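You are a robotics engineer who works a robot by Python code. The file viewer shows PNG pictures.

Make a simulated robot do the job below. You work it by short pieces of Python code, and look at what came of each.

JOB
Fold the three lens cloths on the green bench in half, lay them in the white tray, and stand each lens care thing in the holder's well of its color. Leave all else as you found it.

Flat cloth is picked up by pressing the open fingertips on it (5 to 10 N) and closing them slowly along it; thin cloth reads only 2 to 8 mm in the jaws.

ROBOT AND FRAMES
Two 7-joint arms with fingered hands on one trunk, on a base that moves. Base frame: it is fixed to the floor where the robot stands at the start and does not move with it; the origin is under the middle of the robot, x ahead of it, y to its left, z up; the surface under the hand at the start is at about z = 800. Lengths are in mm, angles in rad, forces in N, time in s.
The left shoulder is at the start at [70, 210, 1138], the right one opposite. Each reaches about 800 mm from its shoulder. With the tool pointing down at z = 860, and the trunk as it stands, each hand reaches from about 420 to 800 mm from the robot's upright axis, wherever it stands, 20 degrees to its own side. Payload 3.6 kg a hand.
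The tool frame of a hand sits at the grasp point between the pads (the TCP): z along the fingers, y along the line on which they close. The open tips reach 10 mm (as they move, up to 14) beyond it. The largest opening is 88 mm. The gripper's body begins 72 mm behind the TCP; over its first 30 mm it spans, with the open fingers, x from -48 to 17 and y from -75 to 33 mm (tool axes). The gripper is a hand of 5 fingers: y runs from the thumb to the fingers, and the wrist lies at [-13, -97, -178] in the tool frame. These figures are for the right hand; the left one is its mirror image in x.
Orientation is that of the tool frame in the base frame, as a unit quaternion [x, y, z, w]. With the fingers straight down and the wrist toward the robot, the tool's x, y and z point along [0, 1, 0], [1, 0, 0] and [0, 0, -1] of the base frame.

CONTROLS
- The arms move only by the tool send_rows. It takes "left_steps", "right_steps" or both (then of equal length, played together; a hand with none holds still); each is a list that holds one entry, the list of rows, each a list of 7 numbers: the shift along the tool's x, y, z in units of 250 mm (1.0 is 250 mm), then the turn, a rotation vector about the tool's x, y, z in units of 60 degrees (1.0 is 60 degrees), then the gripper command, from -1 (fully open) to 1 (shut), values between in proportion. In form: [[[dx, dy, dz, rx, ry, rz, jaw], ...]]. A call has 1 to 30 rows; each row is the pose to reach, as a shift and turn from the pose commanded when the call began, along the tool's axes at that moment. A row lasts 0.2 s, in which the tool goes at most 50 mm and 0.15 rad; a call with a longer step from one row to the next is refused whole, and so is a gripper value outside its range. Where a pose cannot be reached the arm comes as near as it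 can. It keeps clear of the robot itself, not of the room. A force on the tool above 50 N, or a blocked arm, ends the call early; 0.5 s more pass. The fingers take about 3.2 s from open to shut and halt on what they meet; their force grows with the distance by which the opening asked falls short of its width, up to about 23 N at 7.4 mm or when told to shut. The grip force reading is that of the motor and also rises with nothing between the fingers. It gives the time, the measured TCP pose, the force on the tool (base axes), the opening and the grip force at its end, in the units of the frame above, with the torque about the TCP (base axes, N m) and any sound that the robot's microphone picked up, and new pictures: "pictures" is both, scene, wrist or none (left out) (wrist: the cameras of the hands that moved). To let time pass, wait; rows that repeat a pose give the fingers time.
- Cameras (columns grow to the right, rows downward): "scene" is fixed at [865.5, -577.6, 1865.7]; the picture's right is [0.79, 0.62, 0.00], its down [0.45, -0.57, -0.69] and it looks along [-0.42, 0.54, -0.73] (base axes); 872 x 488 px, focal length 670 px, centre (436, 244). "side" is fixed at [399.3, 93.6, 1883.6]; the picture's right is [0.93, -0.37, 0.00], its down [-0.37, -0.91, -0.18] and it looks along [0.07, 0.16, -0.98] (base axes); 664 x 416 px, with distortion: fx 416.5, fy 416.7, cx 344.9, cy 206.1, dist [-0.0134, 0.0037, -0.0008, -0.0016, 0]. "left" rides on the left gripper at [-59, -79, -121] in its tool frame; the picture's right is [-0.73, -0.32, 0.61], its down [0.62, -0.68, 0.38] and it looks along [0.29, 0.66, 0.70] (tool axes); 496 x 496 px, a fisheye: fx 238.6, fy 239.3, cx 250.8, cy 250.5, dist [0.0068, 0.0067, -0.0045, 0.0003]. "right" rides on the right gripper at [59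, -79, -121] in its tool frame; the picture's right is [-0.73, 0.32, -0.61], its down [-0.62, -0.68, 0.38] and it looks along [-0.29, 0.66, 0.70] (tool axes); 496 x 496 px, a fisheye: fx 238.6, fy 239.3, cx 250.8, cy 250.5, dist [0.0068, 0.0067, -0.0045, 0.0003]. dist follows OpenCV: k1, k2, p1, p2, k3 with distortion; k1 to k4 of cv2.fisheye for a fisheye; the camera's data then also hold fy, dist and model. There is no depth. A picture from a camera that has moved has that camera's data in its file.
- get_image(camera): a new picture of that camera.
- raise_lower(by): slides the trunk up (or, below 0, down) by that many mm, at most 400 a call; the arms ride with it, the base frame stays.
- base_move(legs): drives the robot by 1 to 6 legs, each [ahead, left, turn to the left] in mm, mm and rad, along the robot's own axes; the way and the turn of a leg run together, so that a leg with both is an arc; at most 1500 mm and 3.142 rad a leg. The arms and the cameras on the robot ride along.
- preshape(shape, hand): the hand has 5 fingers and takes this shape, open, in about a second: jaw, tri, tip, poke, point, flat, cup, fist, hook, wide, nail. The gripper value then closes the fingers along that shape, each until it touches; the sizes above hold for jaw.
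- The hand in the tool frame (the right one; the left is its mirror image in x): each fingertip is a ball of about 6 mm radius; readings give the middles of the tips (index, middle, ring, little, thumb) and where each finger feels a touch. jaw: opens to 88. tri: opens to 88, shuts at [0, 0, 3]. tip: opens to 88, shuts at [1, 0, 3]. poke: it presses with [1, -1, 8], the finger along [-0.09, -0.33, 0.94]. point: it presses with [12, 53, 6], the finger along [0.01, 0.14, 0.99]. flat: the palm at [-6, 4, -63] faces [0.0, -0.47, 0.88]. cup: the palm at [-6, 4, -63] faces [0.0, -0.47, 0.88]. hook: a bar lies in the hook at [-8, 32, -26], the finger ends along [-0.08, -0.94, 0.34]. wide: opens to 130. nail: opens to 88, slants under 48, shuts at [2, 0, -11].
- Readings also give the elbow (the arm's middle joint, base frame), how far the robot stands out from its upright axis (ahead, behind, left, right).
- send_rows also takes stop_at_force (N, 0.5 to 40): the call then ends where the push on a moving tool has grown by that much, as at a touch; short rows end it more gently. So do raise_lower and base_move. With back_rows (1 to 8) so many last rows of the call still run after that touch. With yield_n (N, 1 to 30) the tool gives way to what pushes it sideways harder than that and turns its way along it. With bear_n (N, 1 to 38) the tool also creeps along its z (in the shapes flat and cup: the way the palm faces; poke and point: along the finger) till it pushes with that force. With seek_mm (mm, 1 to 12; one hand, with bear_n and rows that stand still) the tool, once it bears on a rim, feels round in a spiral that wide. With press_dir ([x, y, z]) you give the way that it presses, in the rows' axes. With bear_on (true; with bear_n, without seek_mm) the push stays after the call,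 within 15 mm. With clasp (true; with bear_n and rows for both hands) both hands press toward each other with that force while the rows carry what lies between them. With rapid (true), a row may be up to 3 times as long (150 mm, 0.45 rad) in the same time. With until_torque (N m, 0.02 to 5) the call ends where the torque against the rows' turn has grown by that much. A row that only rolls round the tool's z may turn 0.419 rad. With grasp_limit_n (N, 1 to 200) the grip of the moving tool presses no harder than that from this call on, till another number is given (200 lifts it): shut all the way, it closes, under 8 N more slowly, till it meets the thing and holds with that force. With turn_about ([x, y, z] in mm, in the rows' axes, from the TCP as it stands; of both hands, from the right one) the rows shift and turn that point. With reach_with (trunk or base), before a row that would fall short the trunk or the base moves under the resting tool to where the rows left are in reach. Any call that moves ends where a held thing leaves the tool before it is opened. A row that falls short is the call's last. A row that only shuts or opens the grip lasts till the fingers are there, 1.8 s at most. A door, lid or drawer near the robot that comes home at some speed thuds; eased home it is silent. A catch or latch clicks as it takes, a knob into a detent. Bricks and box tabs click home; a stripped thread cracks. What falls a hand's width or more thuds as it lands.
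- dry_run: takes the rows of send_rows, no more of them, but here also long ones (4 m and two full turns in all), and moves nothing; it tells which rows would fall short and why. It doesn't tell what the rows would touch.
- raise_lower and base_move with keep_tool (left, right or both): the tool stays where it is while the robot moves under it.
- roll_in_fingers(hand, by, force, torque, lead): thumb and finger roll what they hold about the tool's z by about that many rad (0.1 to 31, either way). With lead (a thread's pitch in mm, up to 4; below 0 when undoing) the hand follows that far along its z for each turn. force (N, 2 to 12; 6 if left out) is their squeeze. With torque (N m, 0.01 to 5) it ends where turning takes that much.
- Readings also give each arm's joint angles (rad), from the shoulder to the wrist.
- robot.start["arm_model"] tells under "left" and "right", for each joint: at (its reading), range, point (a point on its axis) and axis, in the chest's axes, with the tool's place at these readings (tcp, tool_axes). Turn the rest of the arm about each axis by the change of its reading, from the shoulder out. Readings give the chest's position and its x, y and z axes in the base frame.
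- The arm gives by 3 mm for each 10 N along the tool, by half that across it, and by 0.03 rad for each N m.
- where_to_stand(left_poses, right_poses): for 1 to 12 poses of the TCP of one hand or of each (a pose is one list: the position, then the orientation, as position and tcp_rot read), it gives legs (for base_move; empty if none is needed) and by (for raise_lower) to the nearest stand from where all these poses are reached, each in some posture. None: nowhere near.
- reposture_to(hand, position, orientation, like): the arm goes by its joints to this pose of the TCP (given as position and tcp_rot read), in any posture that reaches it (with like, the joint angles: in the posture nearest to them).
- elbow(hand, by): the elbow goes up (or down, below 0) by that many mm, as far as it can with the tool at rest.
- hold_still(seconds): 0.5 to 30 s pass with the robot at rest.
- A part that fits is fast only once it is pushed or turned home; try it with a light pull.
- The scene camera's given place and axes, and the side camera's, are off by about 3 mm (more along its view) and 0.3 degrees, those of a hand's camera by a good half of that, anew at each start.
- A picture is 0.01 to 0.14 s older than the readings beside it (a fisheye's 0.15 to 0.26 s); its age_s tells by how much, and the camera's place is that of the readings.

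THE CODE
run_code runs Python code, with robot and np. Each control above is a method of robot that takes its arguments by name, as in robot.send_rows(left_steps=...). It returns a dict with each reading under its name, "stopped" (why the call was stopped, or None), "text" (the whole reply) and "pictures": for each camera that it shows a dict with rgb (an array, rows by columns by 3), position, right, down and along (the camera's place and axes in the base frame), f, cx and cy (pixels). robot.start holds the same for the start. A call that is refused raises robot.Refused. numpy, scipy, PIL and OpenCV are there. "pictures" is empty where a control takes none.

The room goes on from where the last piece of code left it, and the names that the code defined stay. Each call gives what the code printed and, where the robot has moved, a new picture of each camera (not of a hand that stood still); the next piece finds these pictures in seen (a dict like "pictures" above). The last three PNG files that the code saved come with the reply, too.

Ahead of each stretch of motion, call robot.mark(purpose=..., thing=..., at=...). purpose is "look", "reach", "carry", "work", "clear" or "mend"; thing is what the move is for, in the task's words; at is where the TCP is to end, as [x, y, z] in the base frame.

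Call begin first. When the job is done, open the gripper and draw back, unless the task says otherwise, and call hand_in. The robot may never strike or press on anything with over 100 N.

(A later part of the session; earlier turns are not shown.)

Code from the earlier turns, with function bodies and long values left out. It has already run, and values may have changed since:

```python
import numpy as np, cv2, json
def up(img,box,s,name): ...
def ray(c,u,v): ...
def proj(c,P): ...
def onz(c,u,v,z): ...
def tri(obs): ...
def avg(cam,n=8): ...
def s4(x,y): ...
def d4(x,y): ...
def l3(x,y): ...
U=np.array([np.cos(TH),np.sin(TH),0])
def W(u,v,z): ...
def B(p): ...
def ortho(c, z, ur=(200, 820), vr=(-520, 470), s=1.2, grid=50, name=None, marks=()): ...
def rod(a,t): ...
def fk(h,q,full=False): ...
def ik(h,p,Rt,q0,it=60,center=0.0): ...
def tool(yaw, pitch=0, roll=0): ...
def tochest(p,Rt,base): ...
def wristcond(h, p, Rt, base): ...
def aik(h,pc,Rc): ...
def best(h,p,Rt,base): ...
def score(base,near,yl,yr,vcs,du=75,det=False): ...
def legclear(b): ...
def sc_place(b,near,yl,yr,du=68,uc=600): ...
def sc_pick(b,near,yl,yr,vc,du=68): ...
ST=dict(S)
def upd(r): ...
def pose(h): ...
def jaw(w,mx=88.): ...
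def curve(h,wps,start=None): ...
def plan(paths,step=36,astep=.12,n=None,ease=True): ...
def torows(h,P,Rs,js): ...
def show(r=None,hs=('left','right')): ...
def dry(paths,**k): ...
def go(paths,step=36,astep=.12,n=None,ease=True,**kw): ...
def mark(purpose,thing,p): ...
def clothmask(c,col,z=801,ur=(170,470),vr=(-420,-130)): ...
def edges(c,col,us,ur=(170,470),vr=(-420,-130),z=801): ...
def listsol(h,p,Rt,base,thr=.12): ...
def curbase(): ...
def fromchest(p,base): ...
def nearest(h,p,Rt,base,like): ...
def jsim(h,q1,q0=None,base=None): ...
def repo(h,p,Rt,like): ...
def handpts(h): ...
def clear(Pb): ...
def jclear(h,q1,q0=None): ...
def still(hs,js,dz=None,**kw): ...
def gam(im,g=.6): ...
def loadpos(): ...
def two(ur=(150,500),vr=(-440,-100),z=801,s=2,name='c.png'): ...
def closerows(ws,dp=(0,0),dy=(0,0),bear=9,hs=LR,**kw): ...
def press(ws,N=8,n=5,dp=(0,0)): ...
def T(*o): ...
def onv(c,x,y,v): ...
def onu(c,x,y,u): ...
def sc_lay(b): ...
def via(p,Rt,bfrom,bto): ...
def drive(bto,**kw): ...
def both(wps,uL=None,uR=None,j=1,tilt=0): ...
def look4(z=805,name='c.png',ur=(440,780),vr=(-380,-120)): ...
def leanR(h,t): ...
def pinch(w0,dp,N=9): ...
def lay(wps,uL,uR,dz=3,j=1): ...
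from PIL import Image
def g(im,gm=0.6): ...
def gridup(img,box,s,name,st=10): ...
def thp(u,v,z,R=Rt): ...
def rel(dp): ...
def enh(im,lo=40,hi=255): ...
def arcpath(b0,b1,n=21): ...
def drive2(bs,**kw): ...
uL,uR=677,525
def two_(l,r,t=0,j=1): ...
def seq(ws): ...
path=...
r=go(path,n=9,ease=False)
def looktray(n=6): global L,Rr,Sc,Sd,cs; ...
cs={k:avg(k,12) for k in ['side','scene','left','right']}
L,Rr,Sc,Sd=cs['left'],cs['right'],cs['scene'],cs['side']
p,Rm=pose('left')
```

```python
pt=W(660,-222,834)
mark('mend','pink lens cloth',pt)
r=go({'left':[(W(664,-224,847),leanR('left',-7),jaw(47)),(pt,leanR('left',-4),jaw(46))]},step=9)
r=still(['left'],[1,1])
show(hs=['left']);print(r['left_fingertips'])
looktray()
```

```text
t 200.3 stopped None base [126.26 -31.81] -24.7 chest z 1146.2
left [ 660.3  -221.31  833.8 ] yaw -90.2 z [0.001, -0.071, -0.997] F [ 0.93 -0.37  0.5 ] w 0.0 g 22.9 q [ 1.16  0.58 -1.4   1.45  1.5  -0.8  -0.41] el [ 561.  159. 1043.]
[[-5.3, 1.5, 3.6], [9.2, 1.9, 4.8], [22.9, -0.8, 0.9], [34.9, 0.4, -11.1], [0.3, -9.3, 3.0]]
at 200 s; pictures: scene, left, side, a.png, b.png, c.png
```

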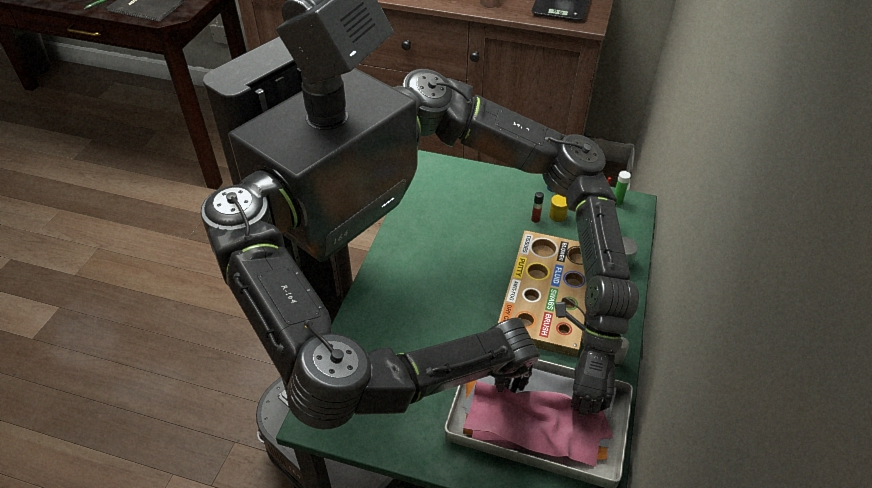

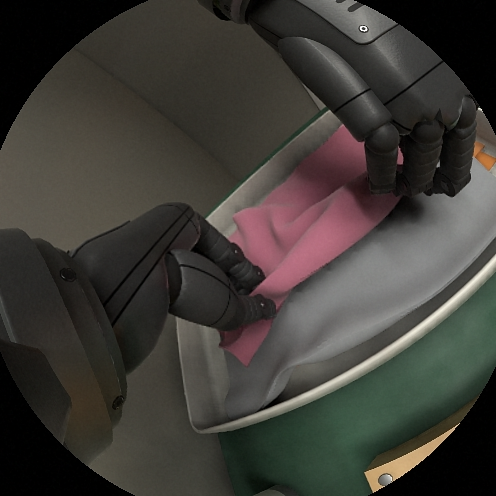

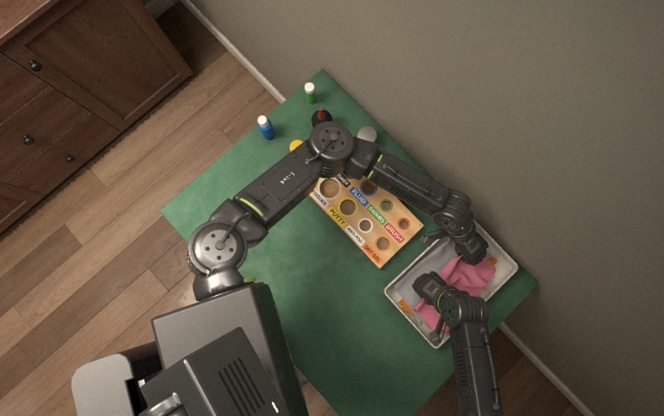

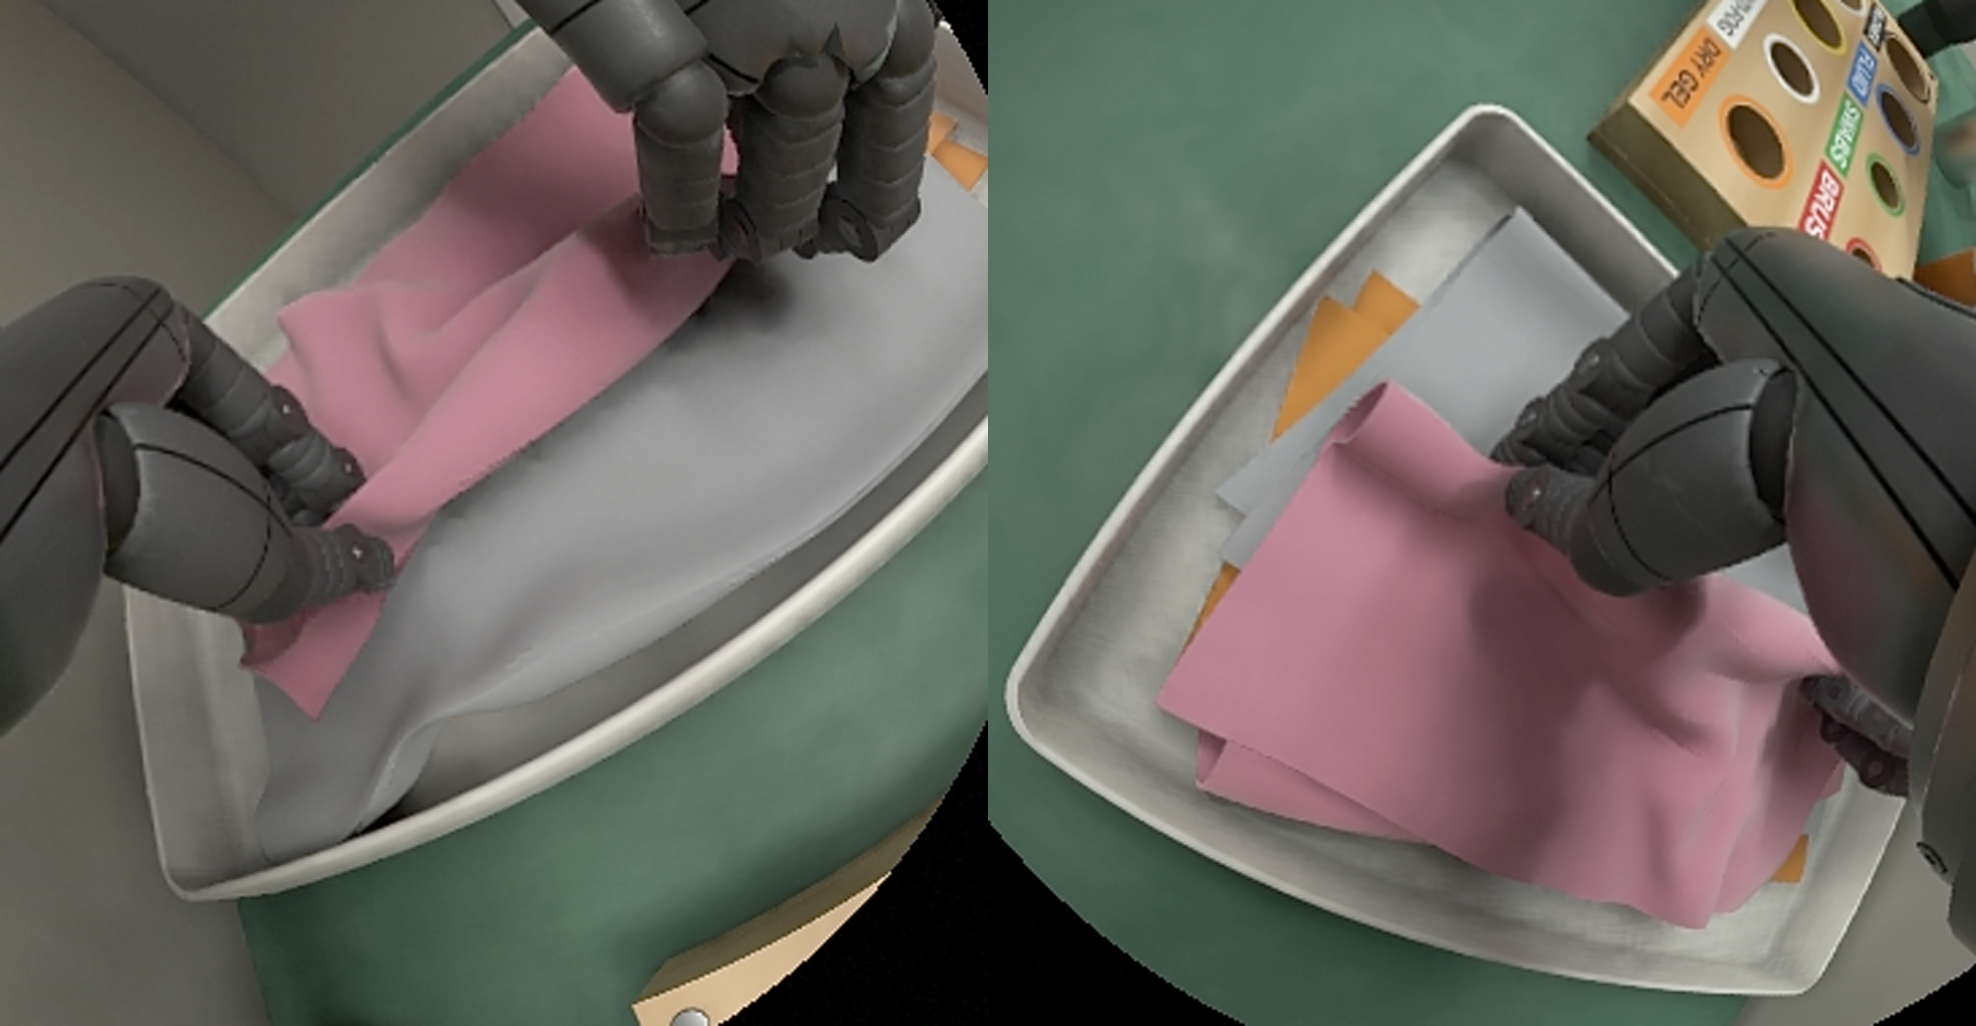

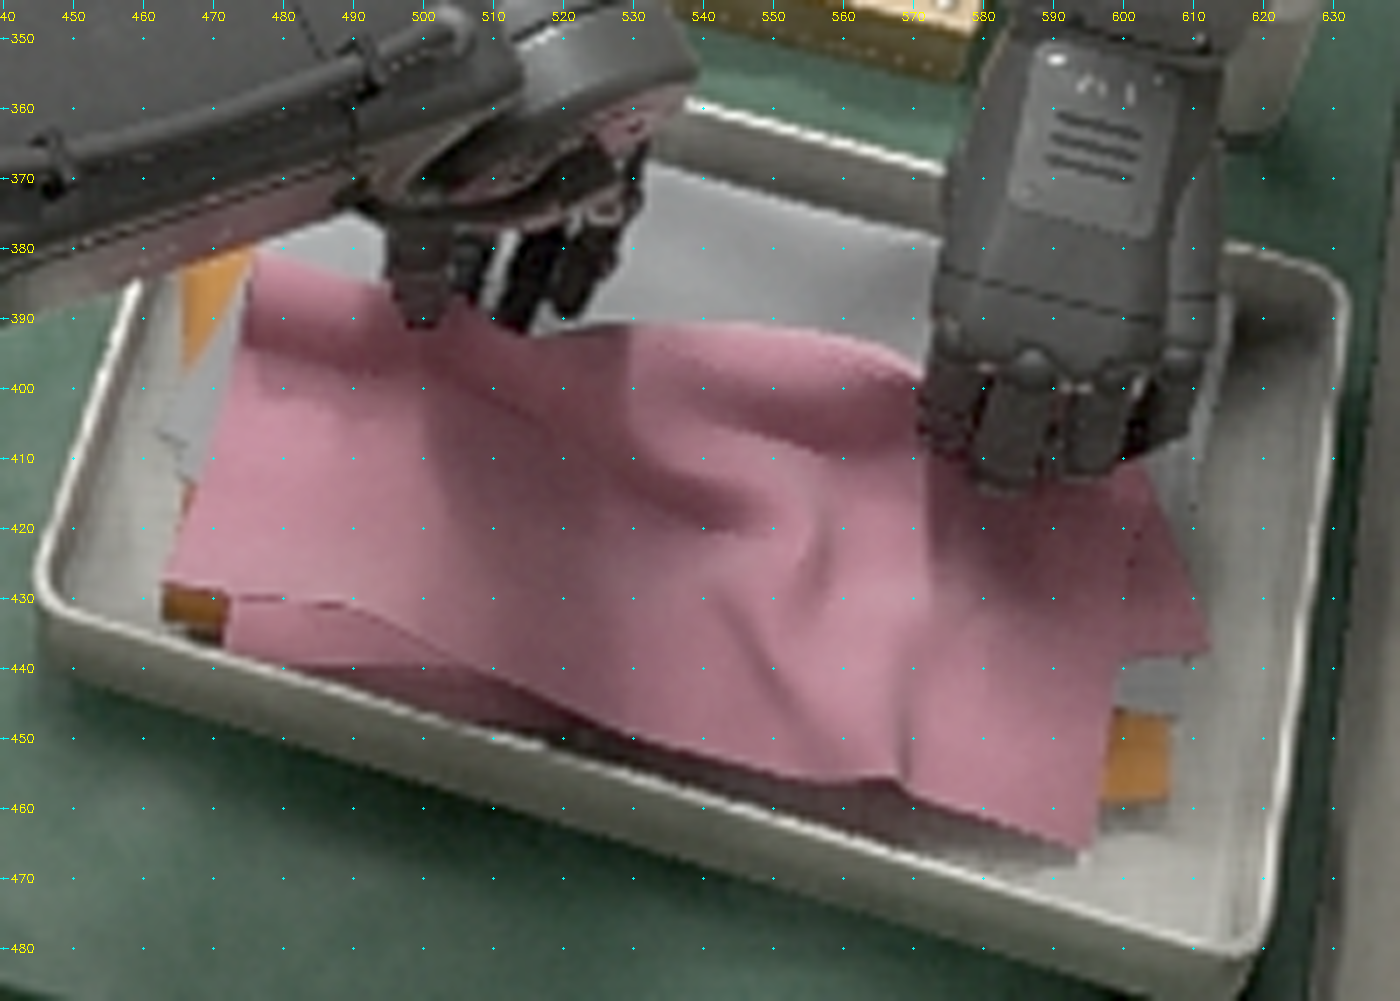

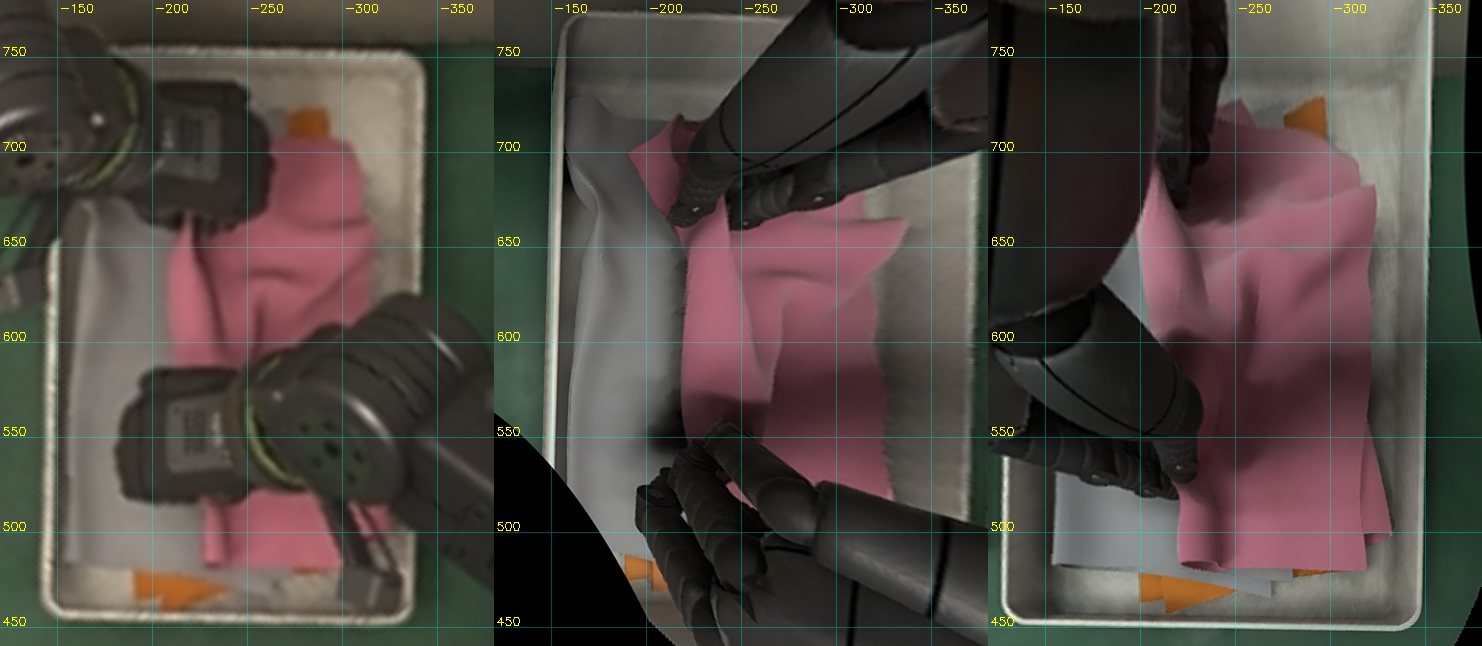

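```python
uL,uR=662,525
path=seq([two_((-215,868),(-215,868),-3),two_((-210,912),(-210,912),0),two_((-232,952),(-232,952),0),two_((-298,970),(-298,970),0)])
mark('mend','pink lens cloth',W(uL,-298,970))
r=go(path,step=20)
show()
cs={k:avg(k,6) for k in ['side','scene','left','right']}
L,Rr,Sc,Sd=cs['left'],cs['right'],cs['scene'],cs['side']
a=gridup(g(L['rgb'],.65),(190,100,496,400),4,None,20);b=gridup(g(Rr['rgb'],.65),(100,240,406,440),4,None,20)
Image.fromarray(np.vstack([a,b])).save('a.png')
gridup(g(Sc['rgb'],.6),(440,345,660,488),7,'b.png',10)
```

```text
t 203.6 stopped None base [126.26 -31.81] -24.7 chest z 1147.2
left [ 660.76 -298.93  969.7 ] yaw -90.0 z [0.003, 0.007, -1.0] F [ 0.18  0.46 -0.3 ] w 0.0 g 23.3 q [ 1.45  0.33 -1.36  1.25  1.56 -1.08 -0.27] el [ 573.   73. 1117.]
right [ 524.49 -298.11  970.5 ] yaw 90.1 z [0.0, 0.0, -1.0] F [ 0.04 -0.45  0.2 ] w 1.0 g 23.0 q [ 1.63  0.66 -1.65  1.6   2.21 -1.24 -1.18] el [ 265. -509. 1161.]
at 204 s; pictures: scene, right, left, side, a.png, b.png
```

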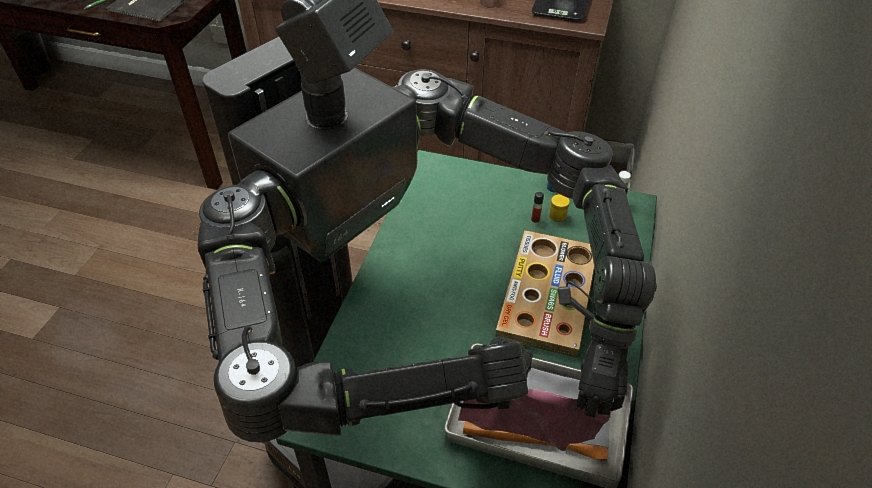

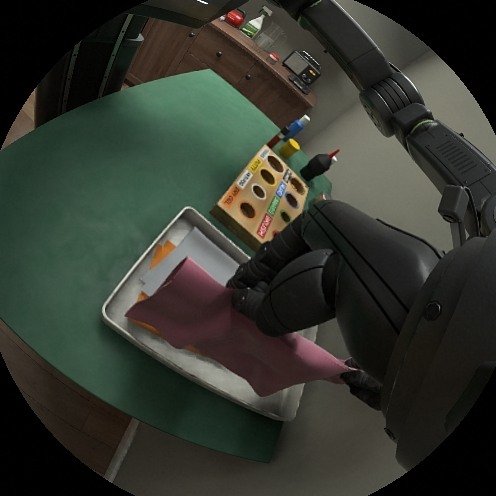

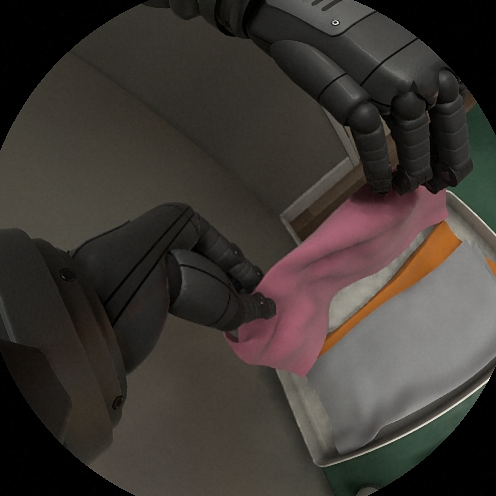

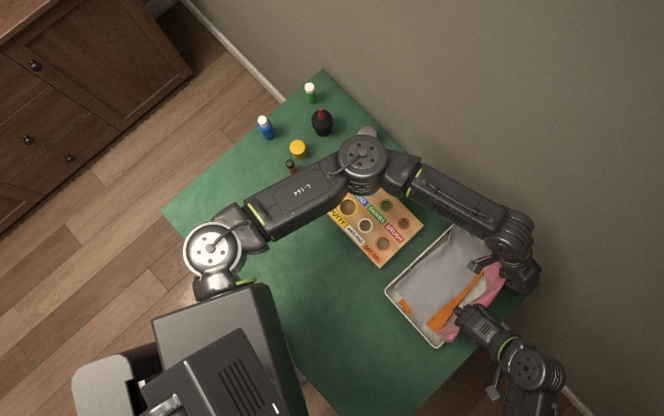

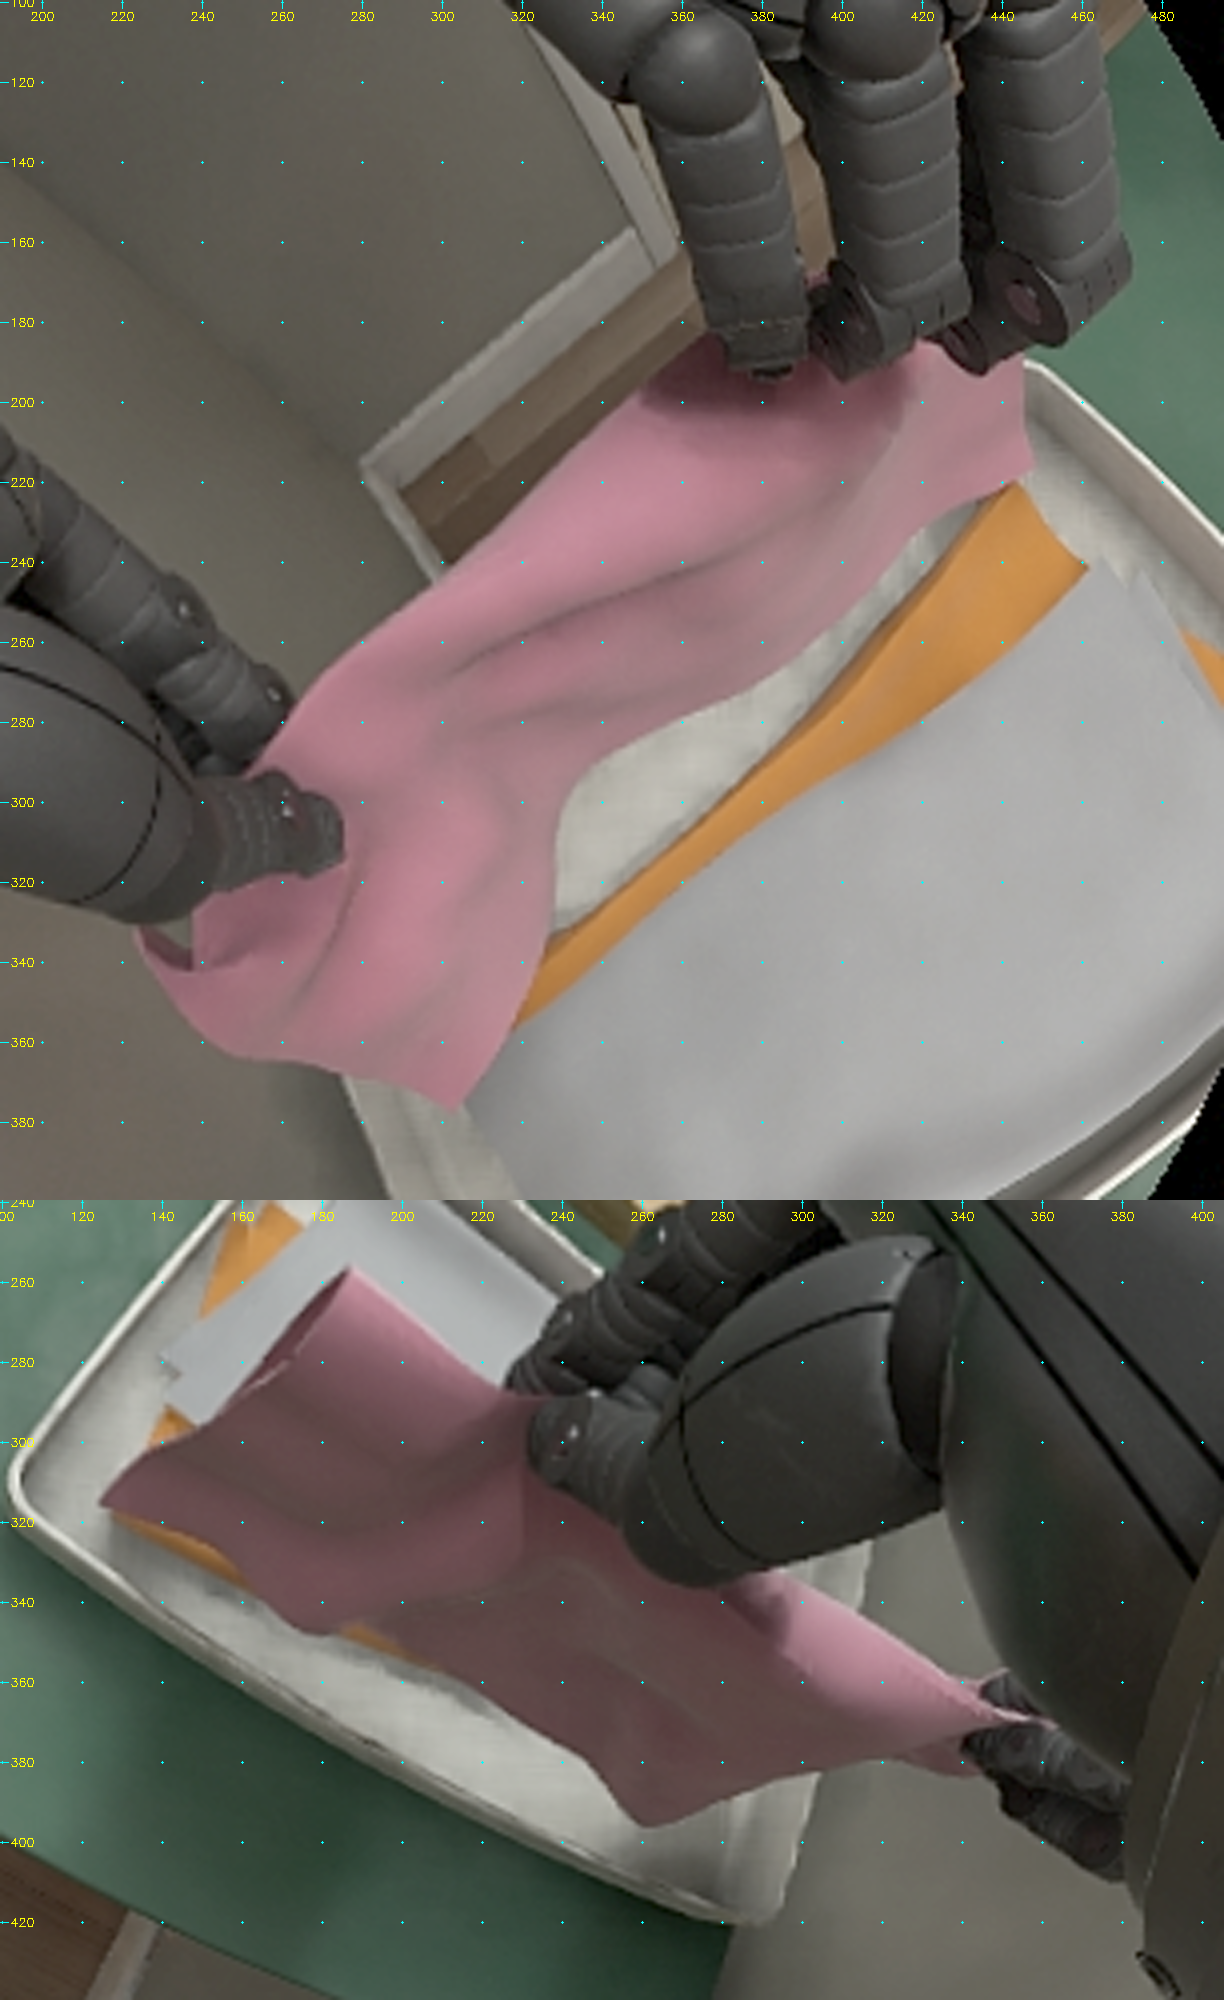

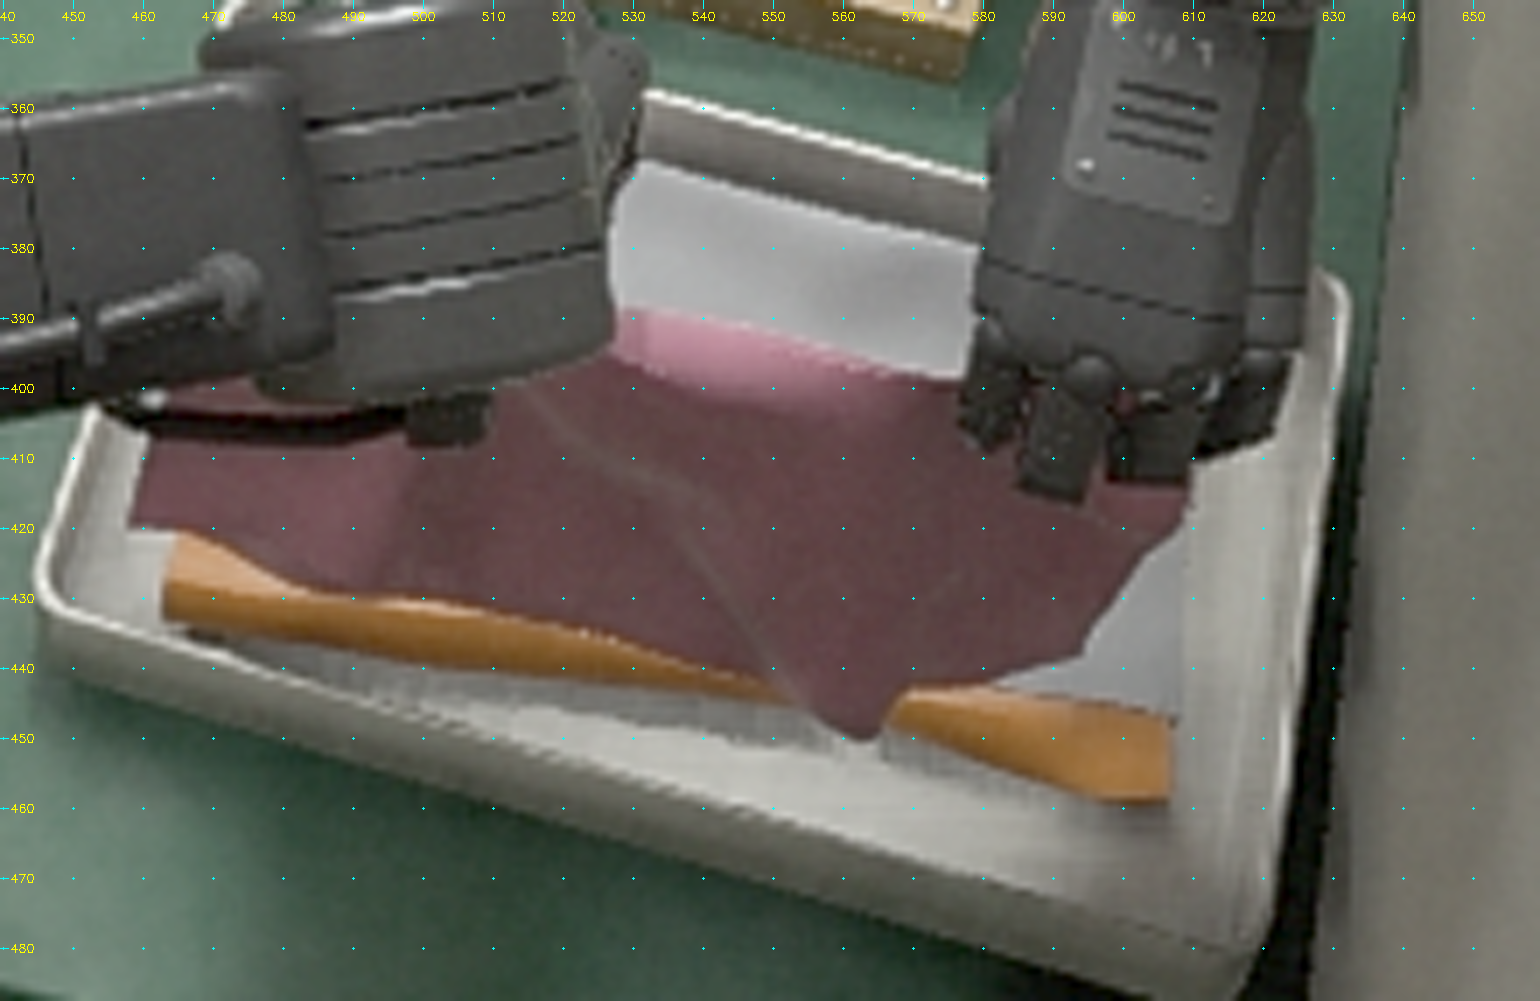

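```python
pL=pose('left')[0];pR=pose('right')[0]
for q in [(304,376),(327,333),(333,295),(380,270),(420,230),(447,216)]:
    print(q,[(B(onz(L,*q,z)).round().tolist(),round(np.linalg.norm(onz(L,*q,z)-pL))) for z in (830,845,860)])
print('NR',T((Sc,458,420),(Rr,125,315)),'pleat',T((Sc,562,450),(Rr,262,396)))
for q in [(594,438),(570,443)]: print(q,[(B(onz(Sc,*q,z)).round().tolist(),round(np.linalg.norm(onz(Sc,*q,z)-pL))) for z in (850,865,880)])
gridup(g(Sd['rgb'],.7),(420,240,540,350),9,'c.png',10)
```

```text
(304, 376) [([718.0, -261.0, 830.0], 156), ([711.0, -258.0, 845.0], 141), ([705.0, -256.0, 860.0], 126)]
(327, 333) [([670.0, -291.0, 830.0], 140), ([666.0, -286.0, 845.0], 125), ([662.0, -282.0, 860.0], 111)]
(333, 295) [([641.0, -324.0, 830.0], 143), ([639.0, -318.0, 845.0], 128), ([637.0, -312.0, 860.0], 113)]
(380, 270) [([581.0, -313.0, 830.0], 161), ([582.0, -307.0, 845.0], 148), ([584.0, -302.0, 860.0], 134)]
(420, 230) [([515.0, -317.0, 830.0], 202), ([520.0, -311.0, 845.0], 188), ([525.0, -306.0, 860.0], 174)]
(447, 216) [([479.0, -306.0, 830.0], 229), ([486.0, -301.0, 845.0], 215), ([493.0, -296.0, 860.0], 200)]
NR (array([ 474.1, -331.8,  882.6]), np.float64(0.4)) pleat (array([ 644.3, -330.2,  872.5]), np.float64(0.1))
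(594, 438) [([692.0, -283.0, 850.0], 125), ([691.0, -291.0, 865.0], 109), ([689.0, -300.0, 880.0], 94)]
(570, 443) [([656.0, -302.0, 850.0], 120), ([655.0, -311.0, 865.0], 106), ([654.0, -319.0, 880.0], 92)]
at 204 s; pictures: c.png
```

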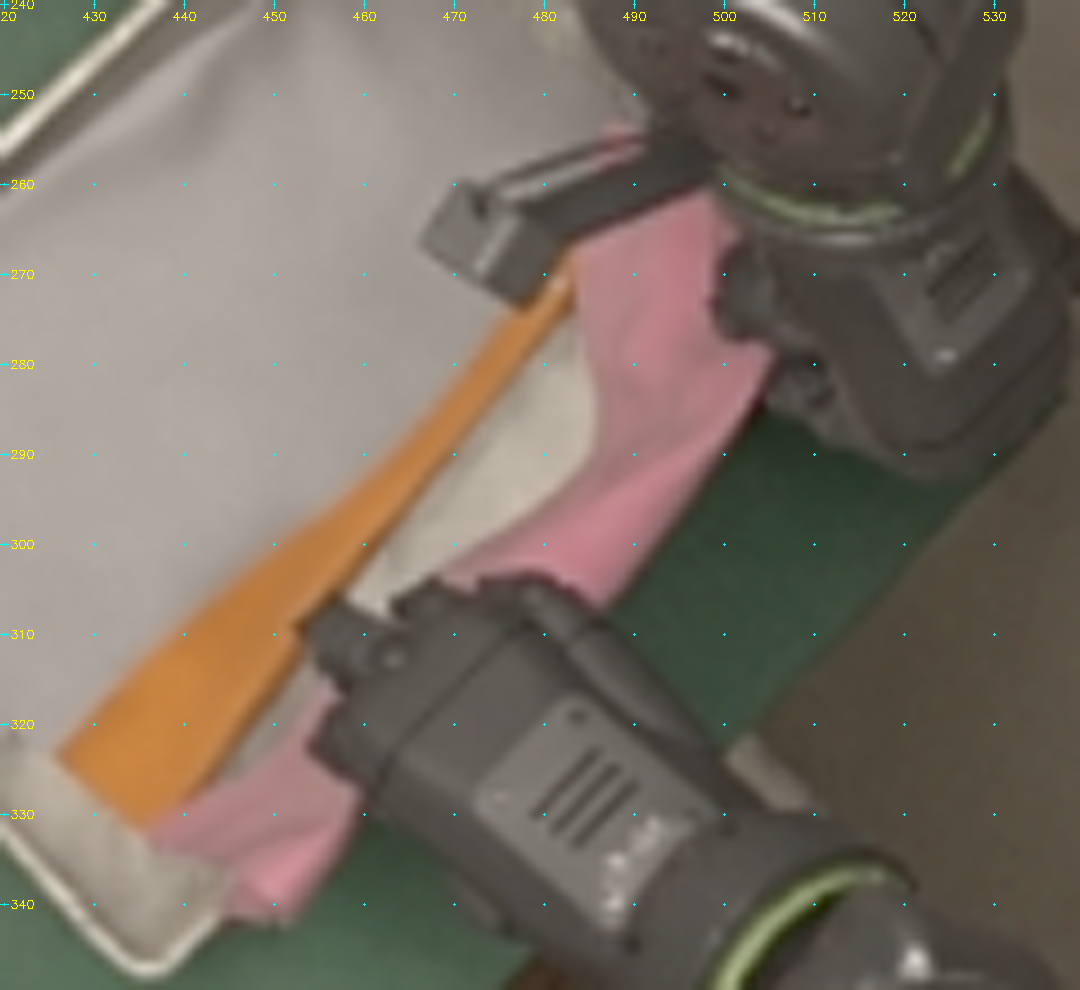

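```python
print('FL',T((L,304,376),(Sd,489,253.5)),'NL',T((L,447,216),(Sd,436,332)))
def lR(yaw,t): return rod(U,np.radians(t))@tool(yaw)
path={'left':[(W(661,-310,963),lR(-100,0),1),(W(661,-306,945),lR(-105,-3),1),(W(661,-292,926),lR(-105,-5),1),(W(661,-279,910),lR(-103,-5),1)],
      'right':[(W(525,-297,966),lR(90,0),1),(W(525,-286,950),lR(90,-2),1),(W(525,-274,931),lR(90,-4),1),(W(525,-267,912),lR(90,-4),1)]}
mark('carry','pink lens cloth',W(661,-198,836))
r=go(path,step=9)
show()
cs={k:avg(k,6) for k in ['side','scene','left','right']}
L,Rr,Sc,Sd=cs['left'],cs['right'],cs['scene'],cs['side']
a=gridup(g(L['rgb'],.65),(190,130,496,430),4,None,20);b=gridup(g(Rr['rgb'],.65),(90,240,396,460),4,None,20)
Image.fromarray(np.vstack([a,b])).save('a.png')
gridup(g(Sc['rgb'],.6),(440,345,660,488),7,'b.png',10)
```

```text
FL (array([ 710.2, -258.5,  847.7]), np.float64(0.4)) NL (array([ 481.5, -303.6,  835.4]), np.float64(0.5))
t 206.2 stopped None base [126.26 -31.81] -24.7 chest z 1147.1
left [ 661.32 -279.58  909.9 ] yaw -103.4 z [0.001, -0.09, -0.996] F [ 0.47 -0.72  0.2 ] w 0.0 g 23.1 q [ 1.29  0.38 -1.3   1.23  1.69 -1.02 -0.69] el [ 569.   94. 1072.]
right [ 526.01 -266.56  911.6 ] yaw 89.8 z [0.001, -0.067, -0.998] F [ 1.04 -0.63  0.8 ] w 1.0 g 23.0 q [ 1.56  0.58 -1.71  1.64  2.06 -1.11 -1.1 ] el [ 285. -496. 1141.]
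at 206 s; pictures: scene, right, left, side, b.png
```

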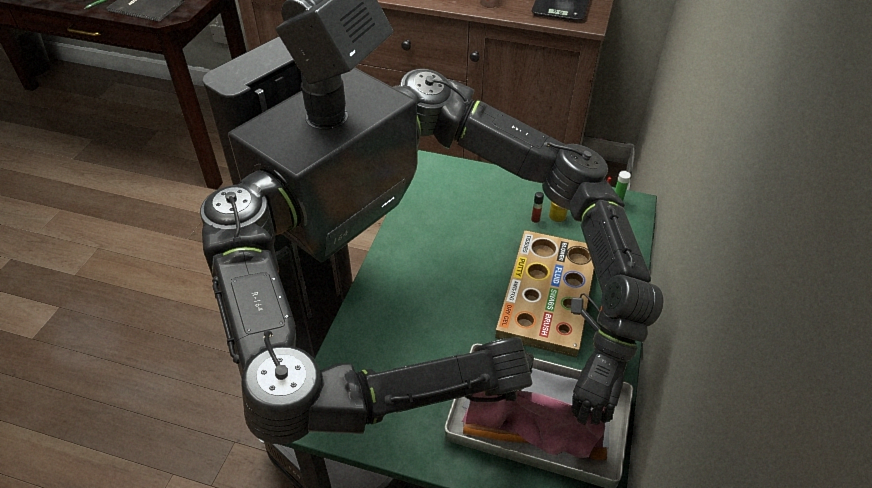

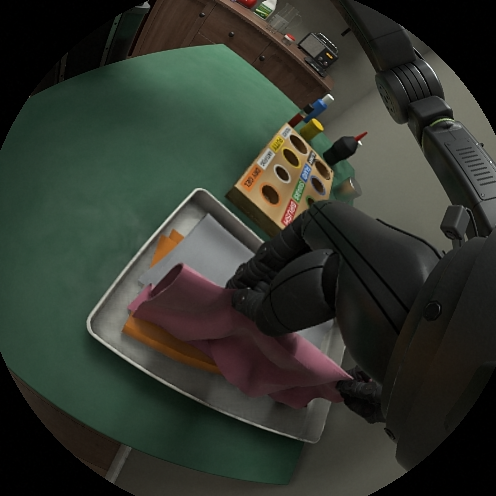

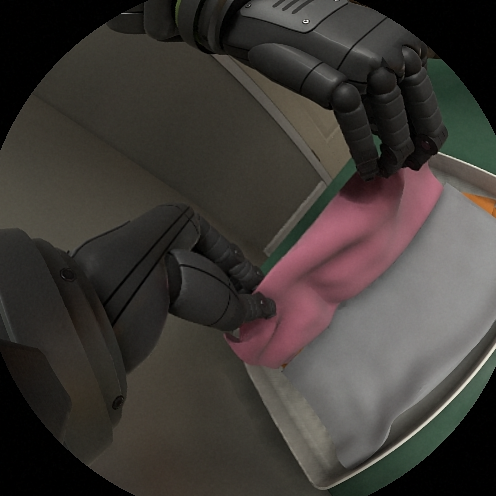

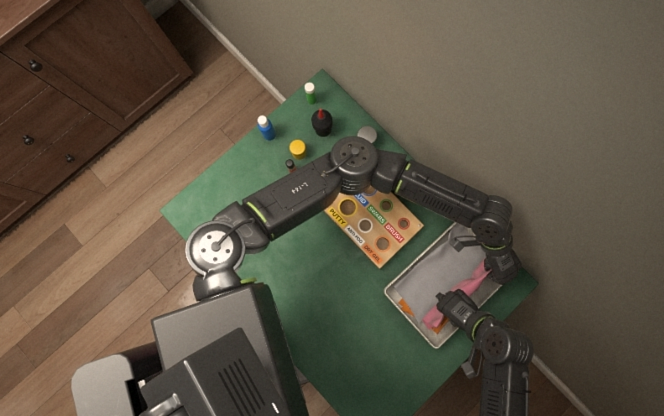

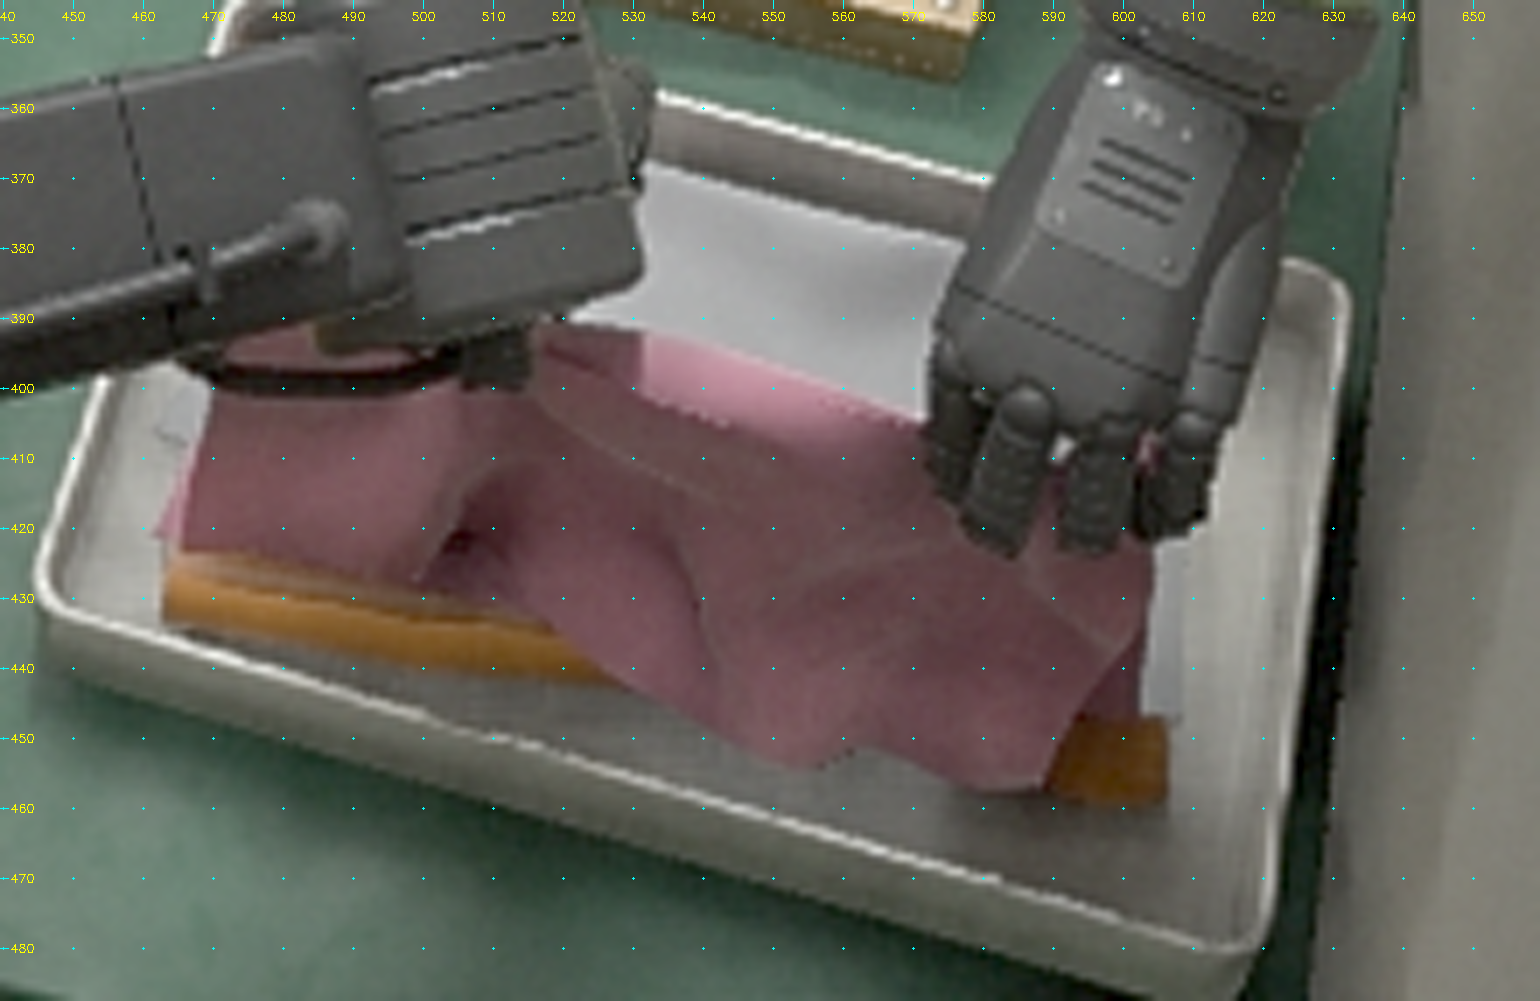

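```python
gridup(g(L['rgb'],.65),(190,130,496,430),4,'a.png',20);gridup(g(Rr['rgb'],.65),(90,240,396,460),5,'c.png',20)
print('NR',T((Sc,465.5,423),(Rr,128,312)))
print('NL',B(onz(Sc,461,421,818)),T((Sc,461,421),(Rr,143,286)))
print('FR',T((Sc,588.5,457),(Rr,305,406)))
print('FL',B(onz(Sc,602,447,815)))
print('pleat',T((Sc,555,454),(Rr,253,396)))
```

```text
NR (array([ 478.5, -300.4,  818.6]), np.float64(2.5))
NL [ 472.16 -297.6   818.  ] (array([ 470.5, -257.6,  751.5]), np.float64(6.0))
FR (array([ 691.1, -305.7,  838.3]), np.float64(3.8))
FL [ 710.79 -275.44  815.  ]
pleat (array([ 637.2, -309.2,  812.4]), np.float64(0.4))
at 206 s; pictures: a.png, c.png
```

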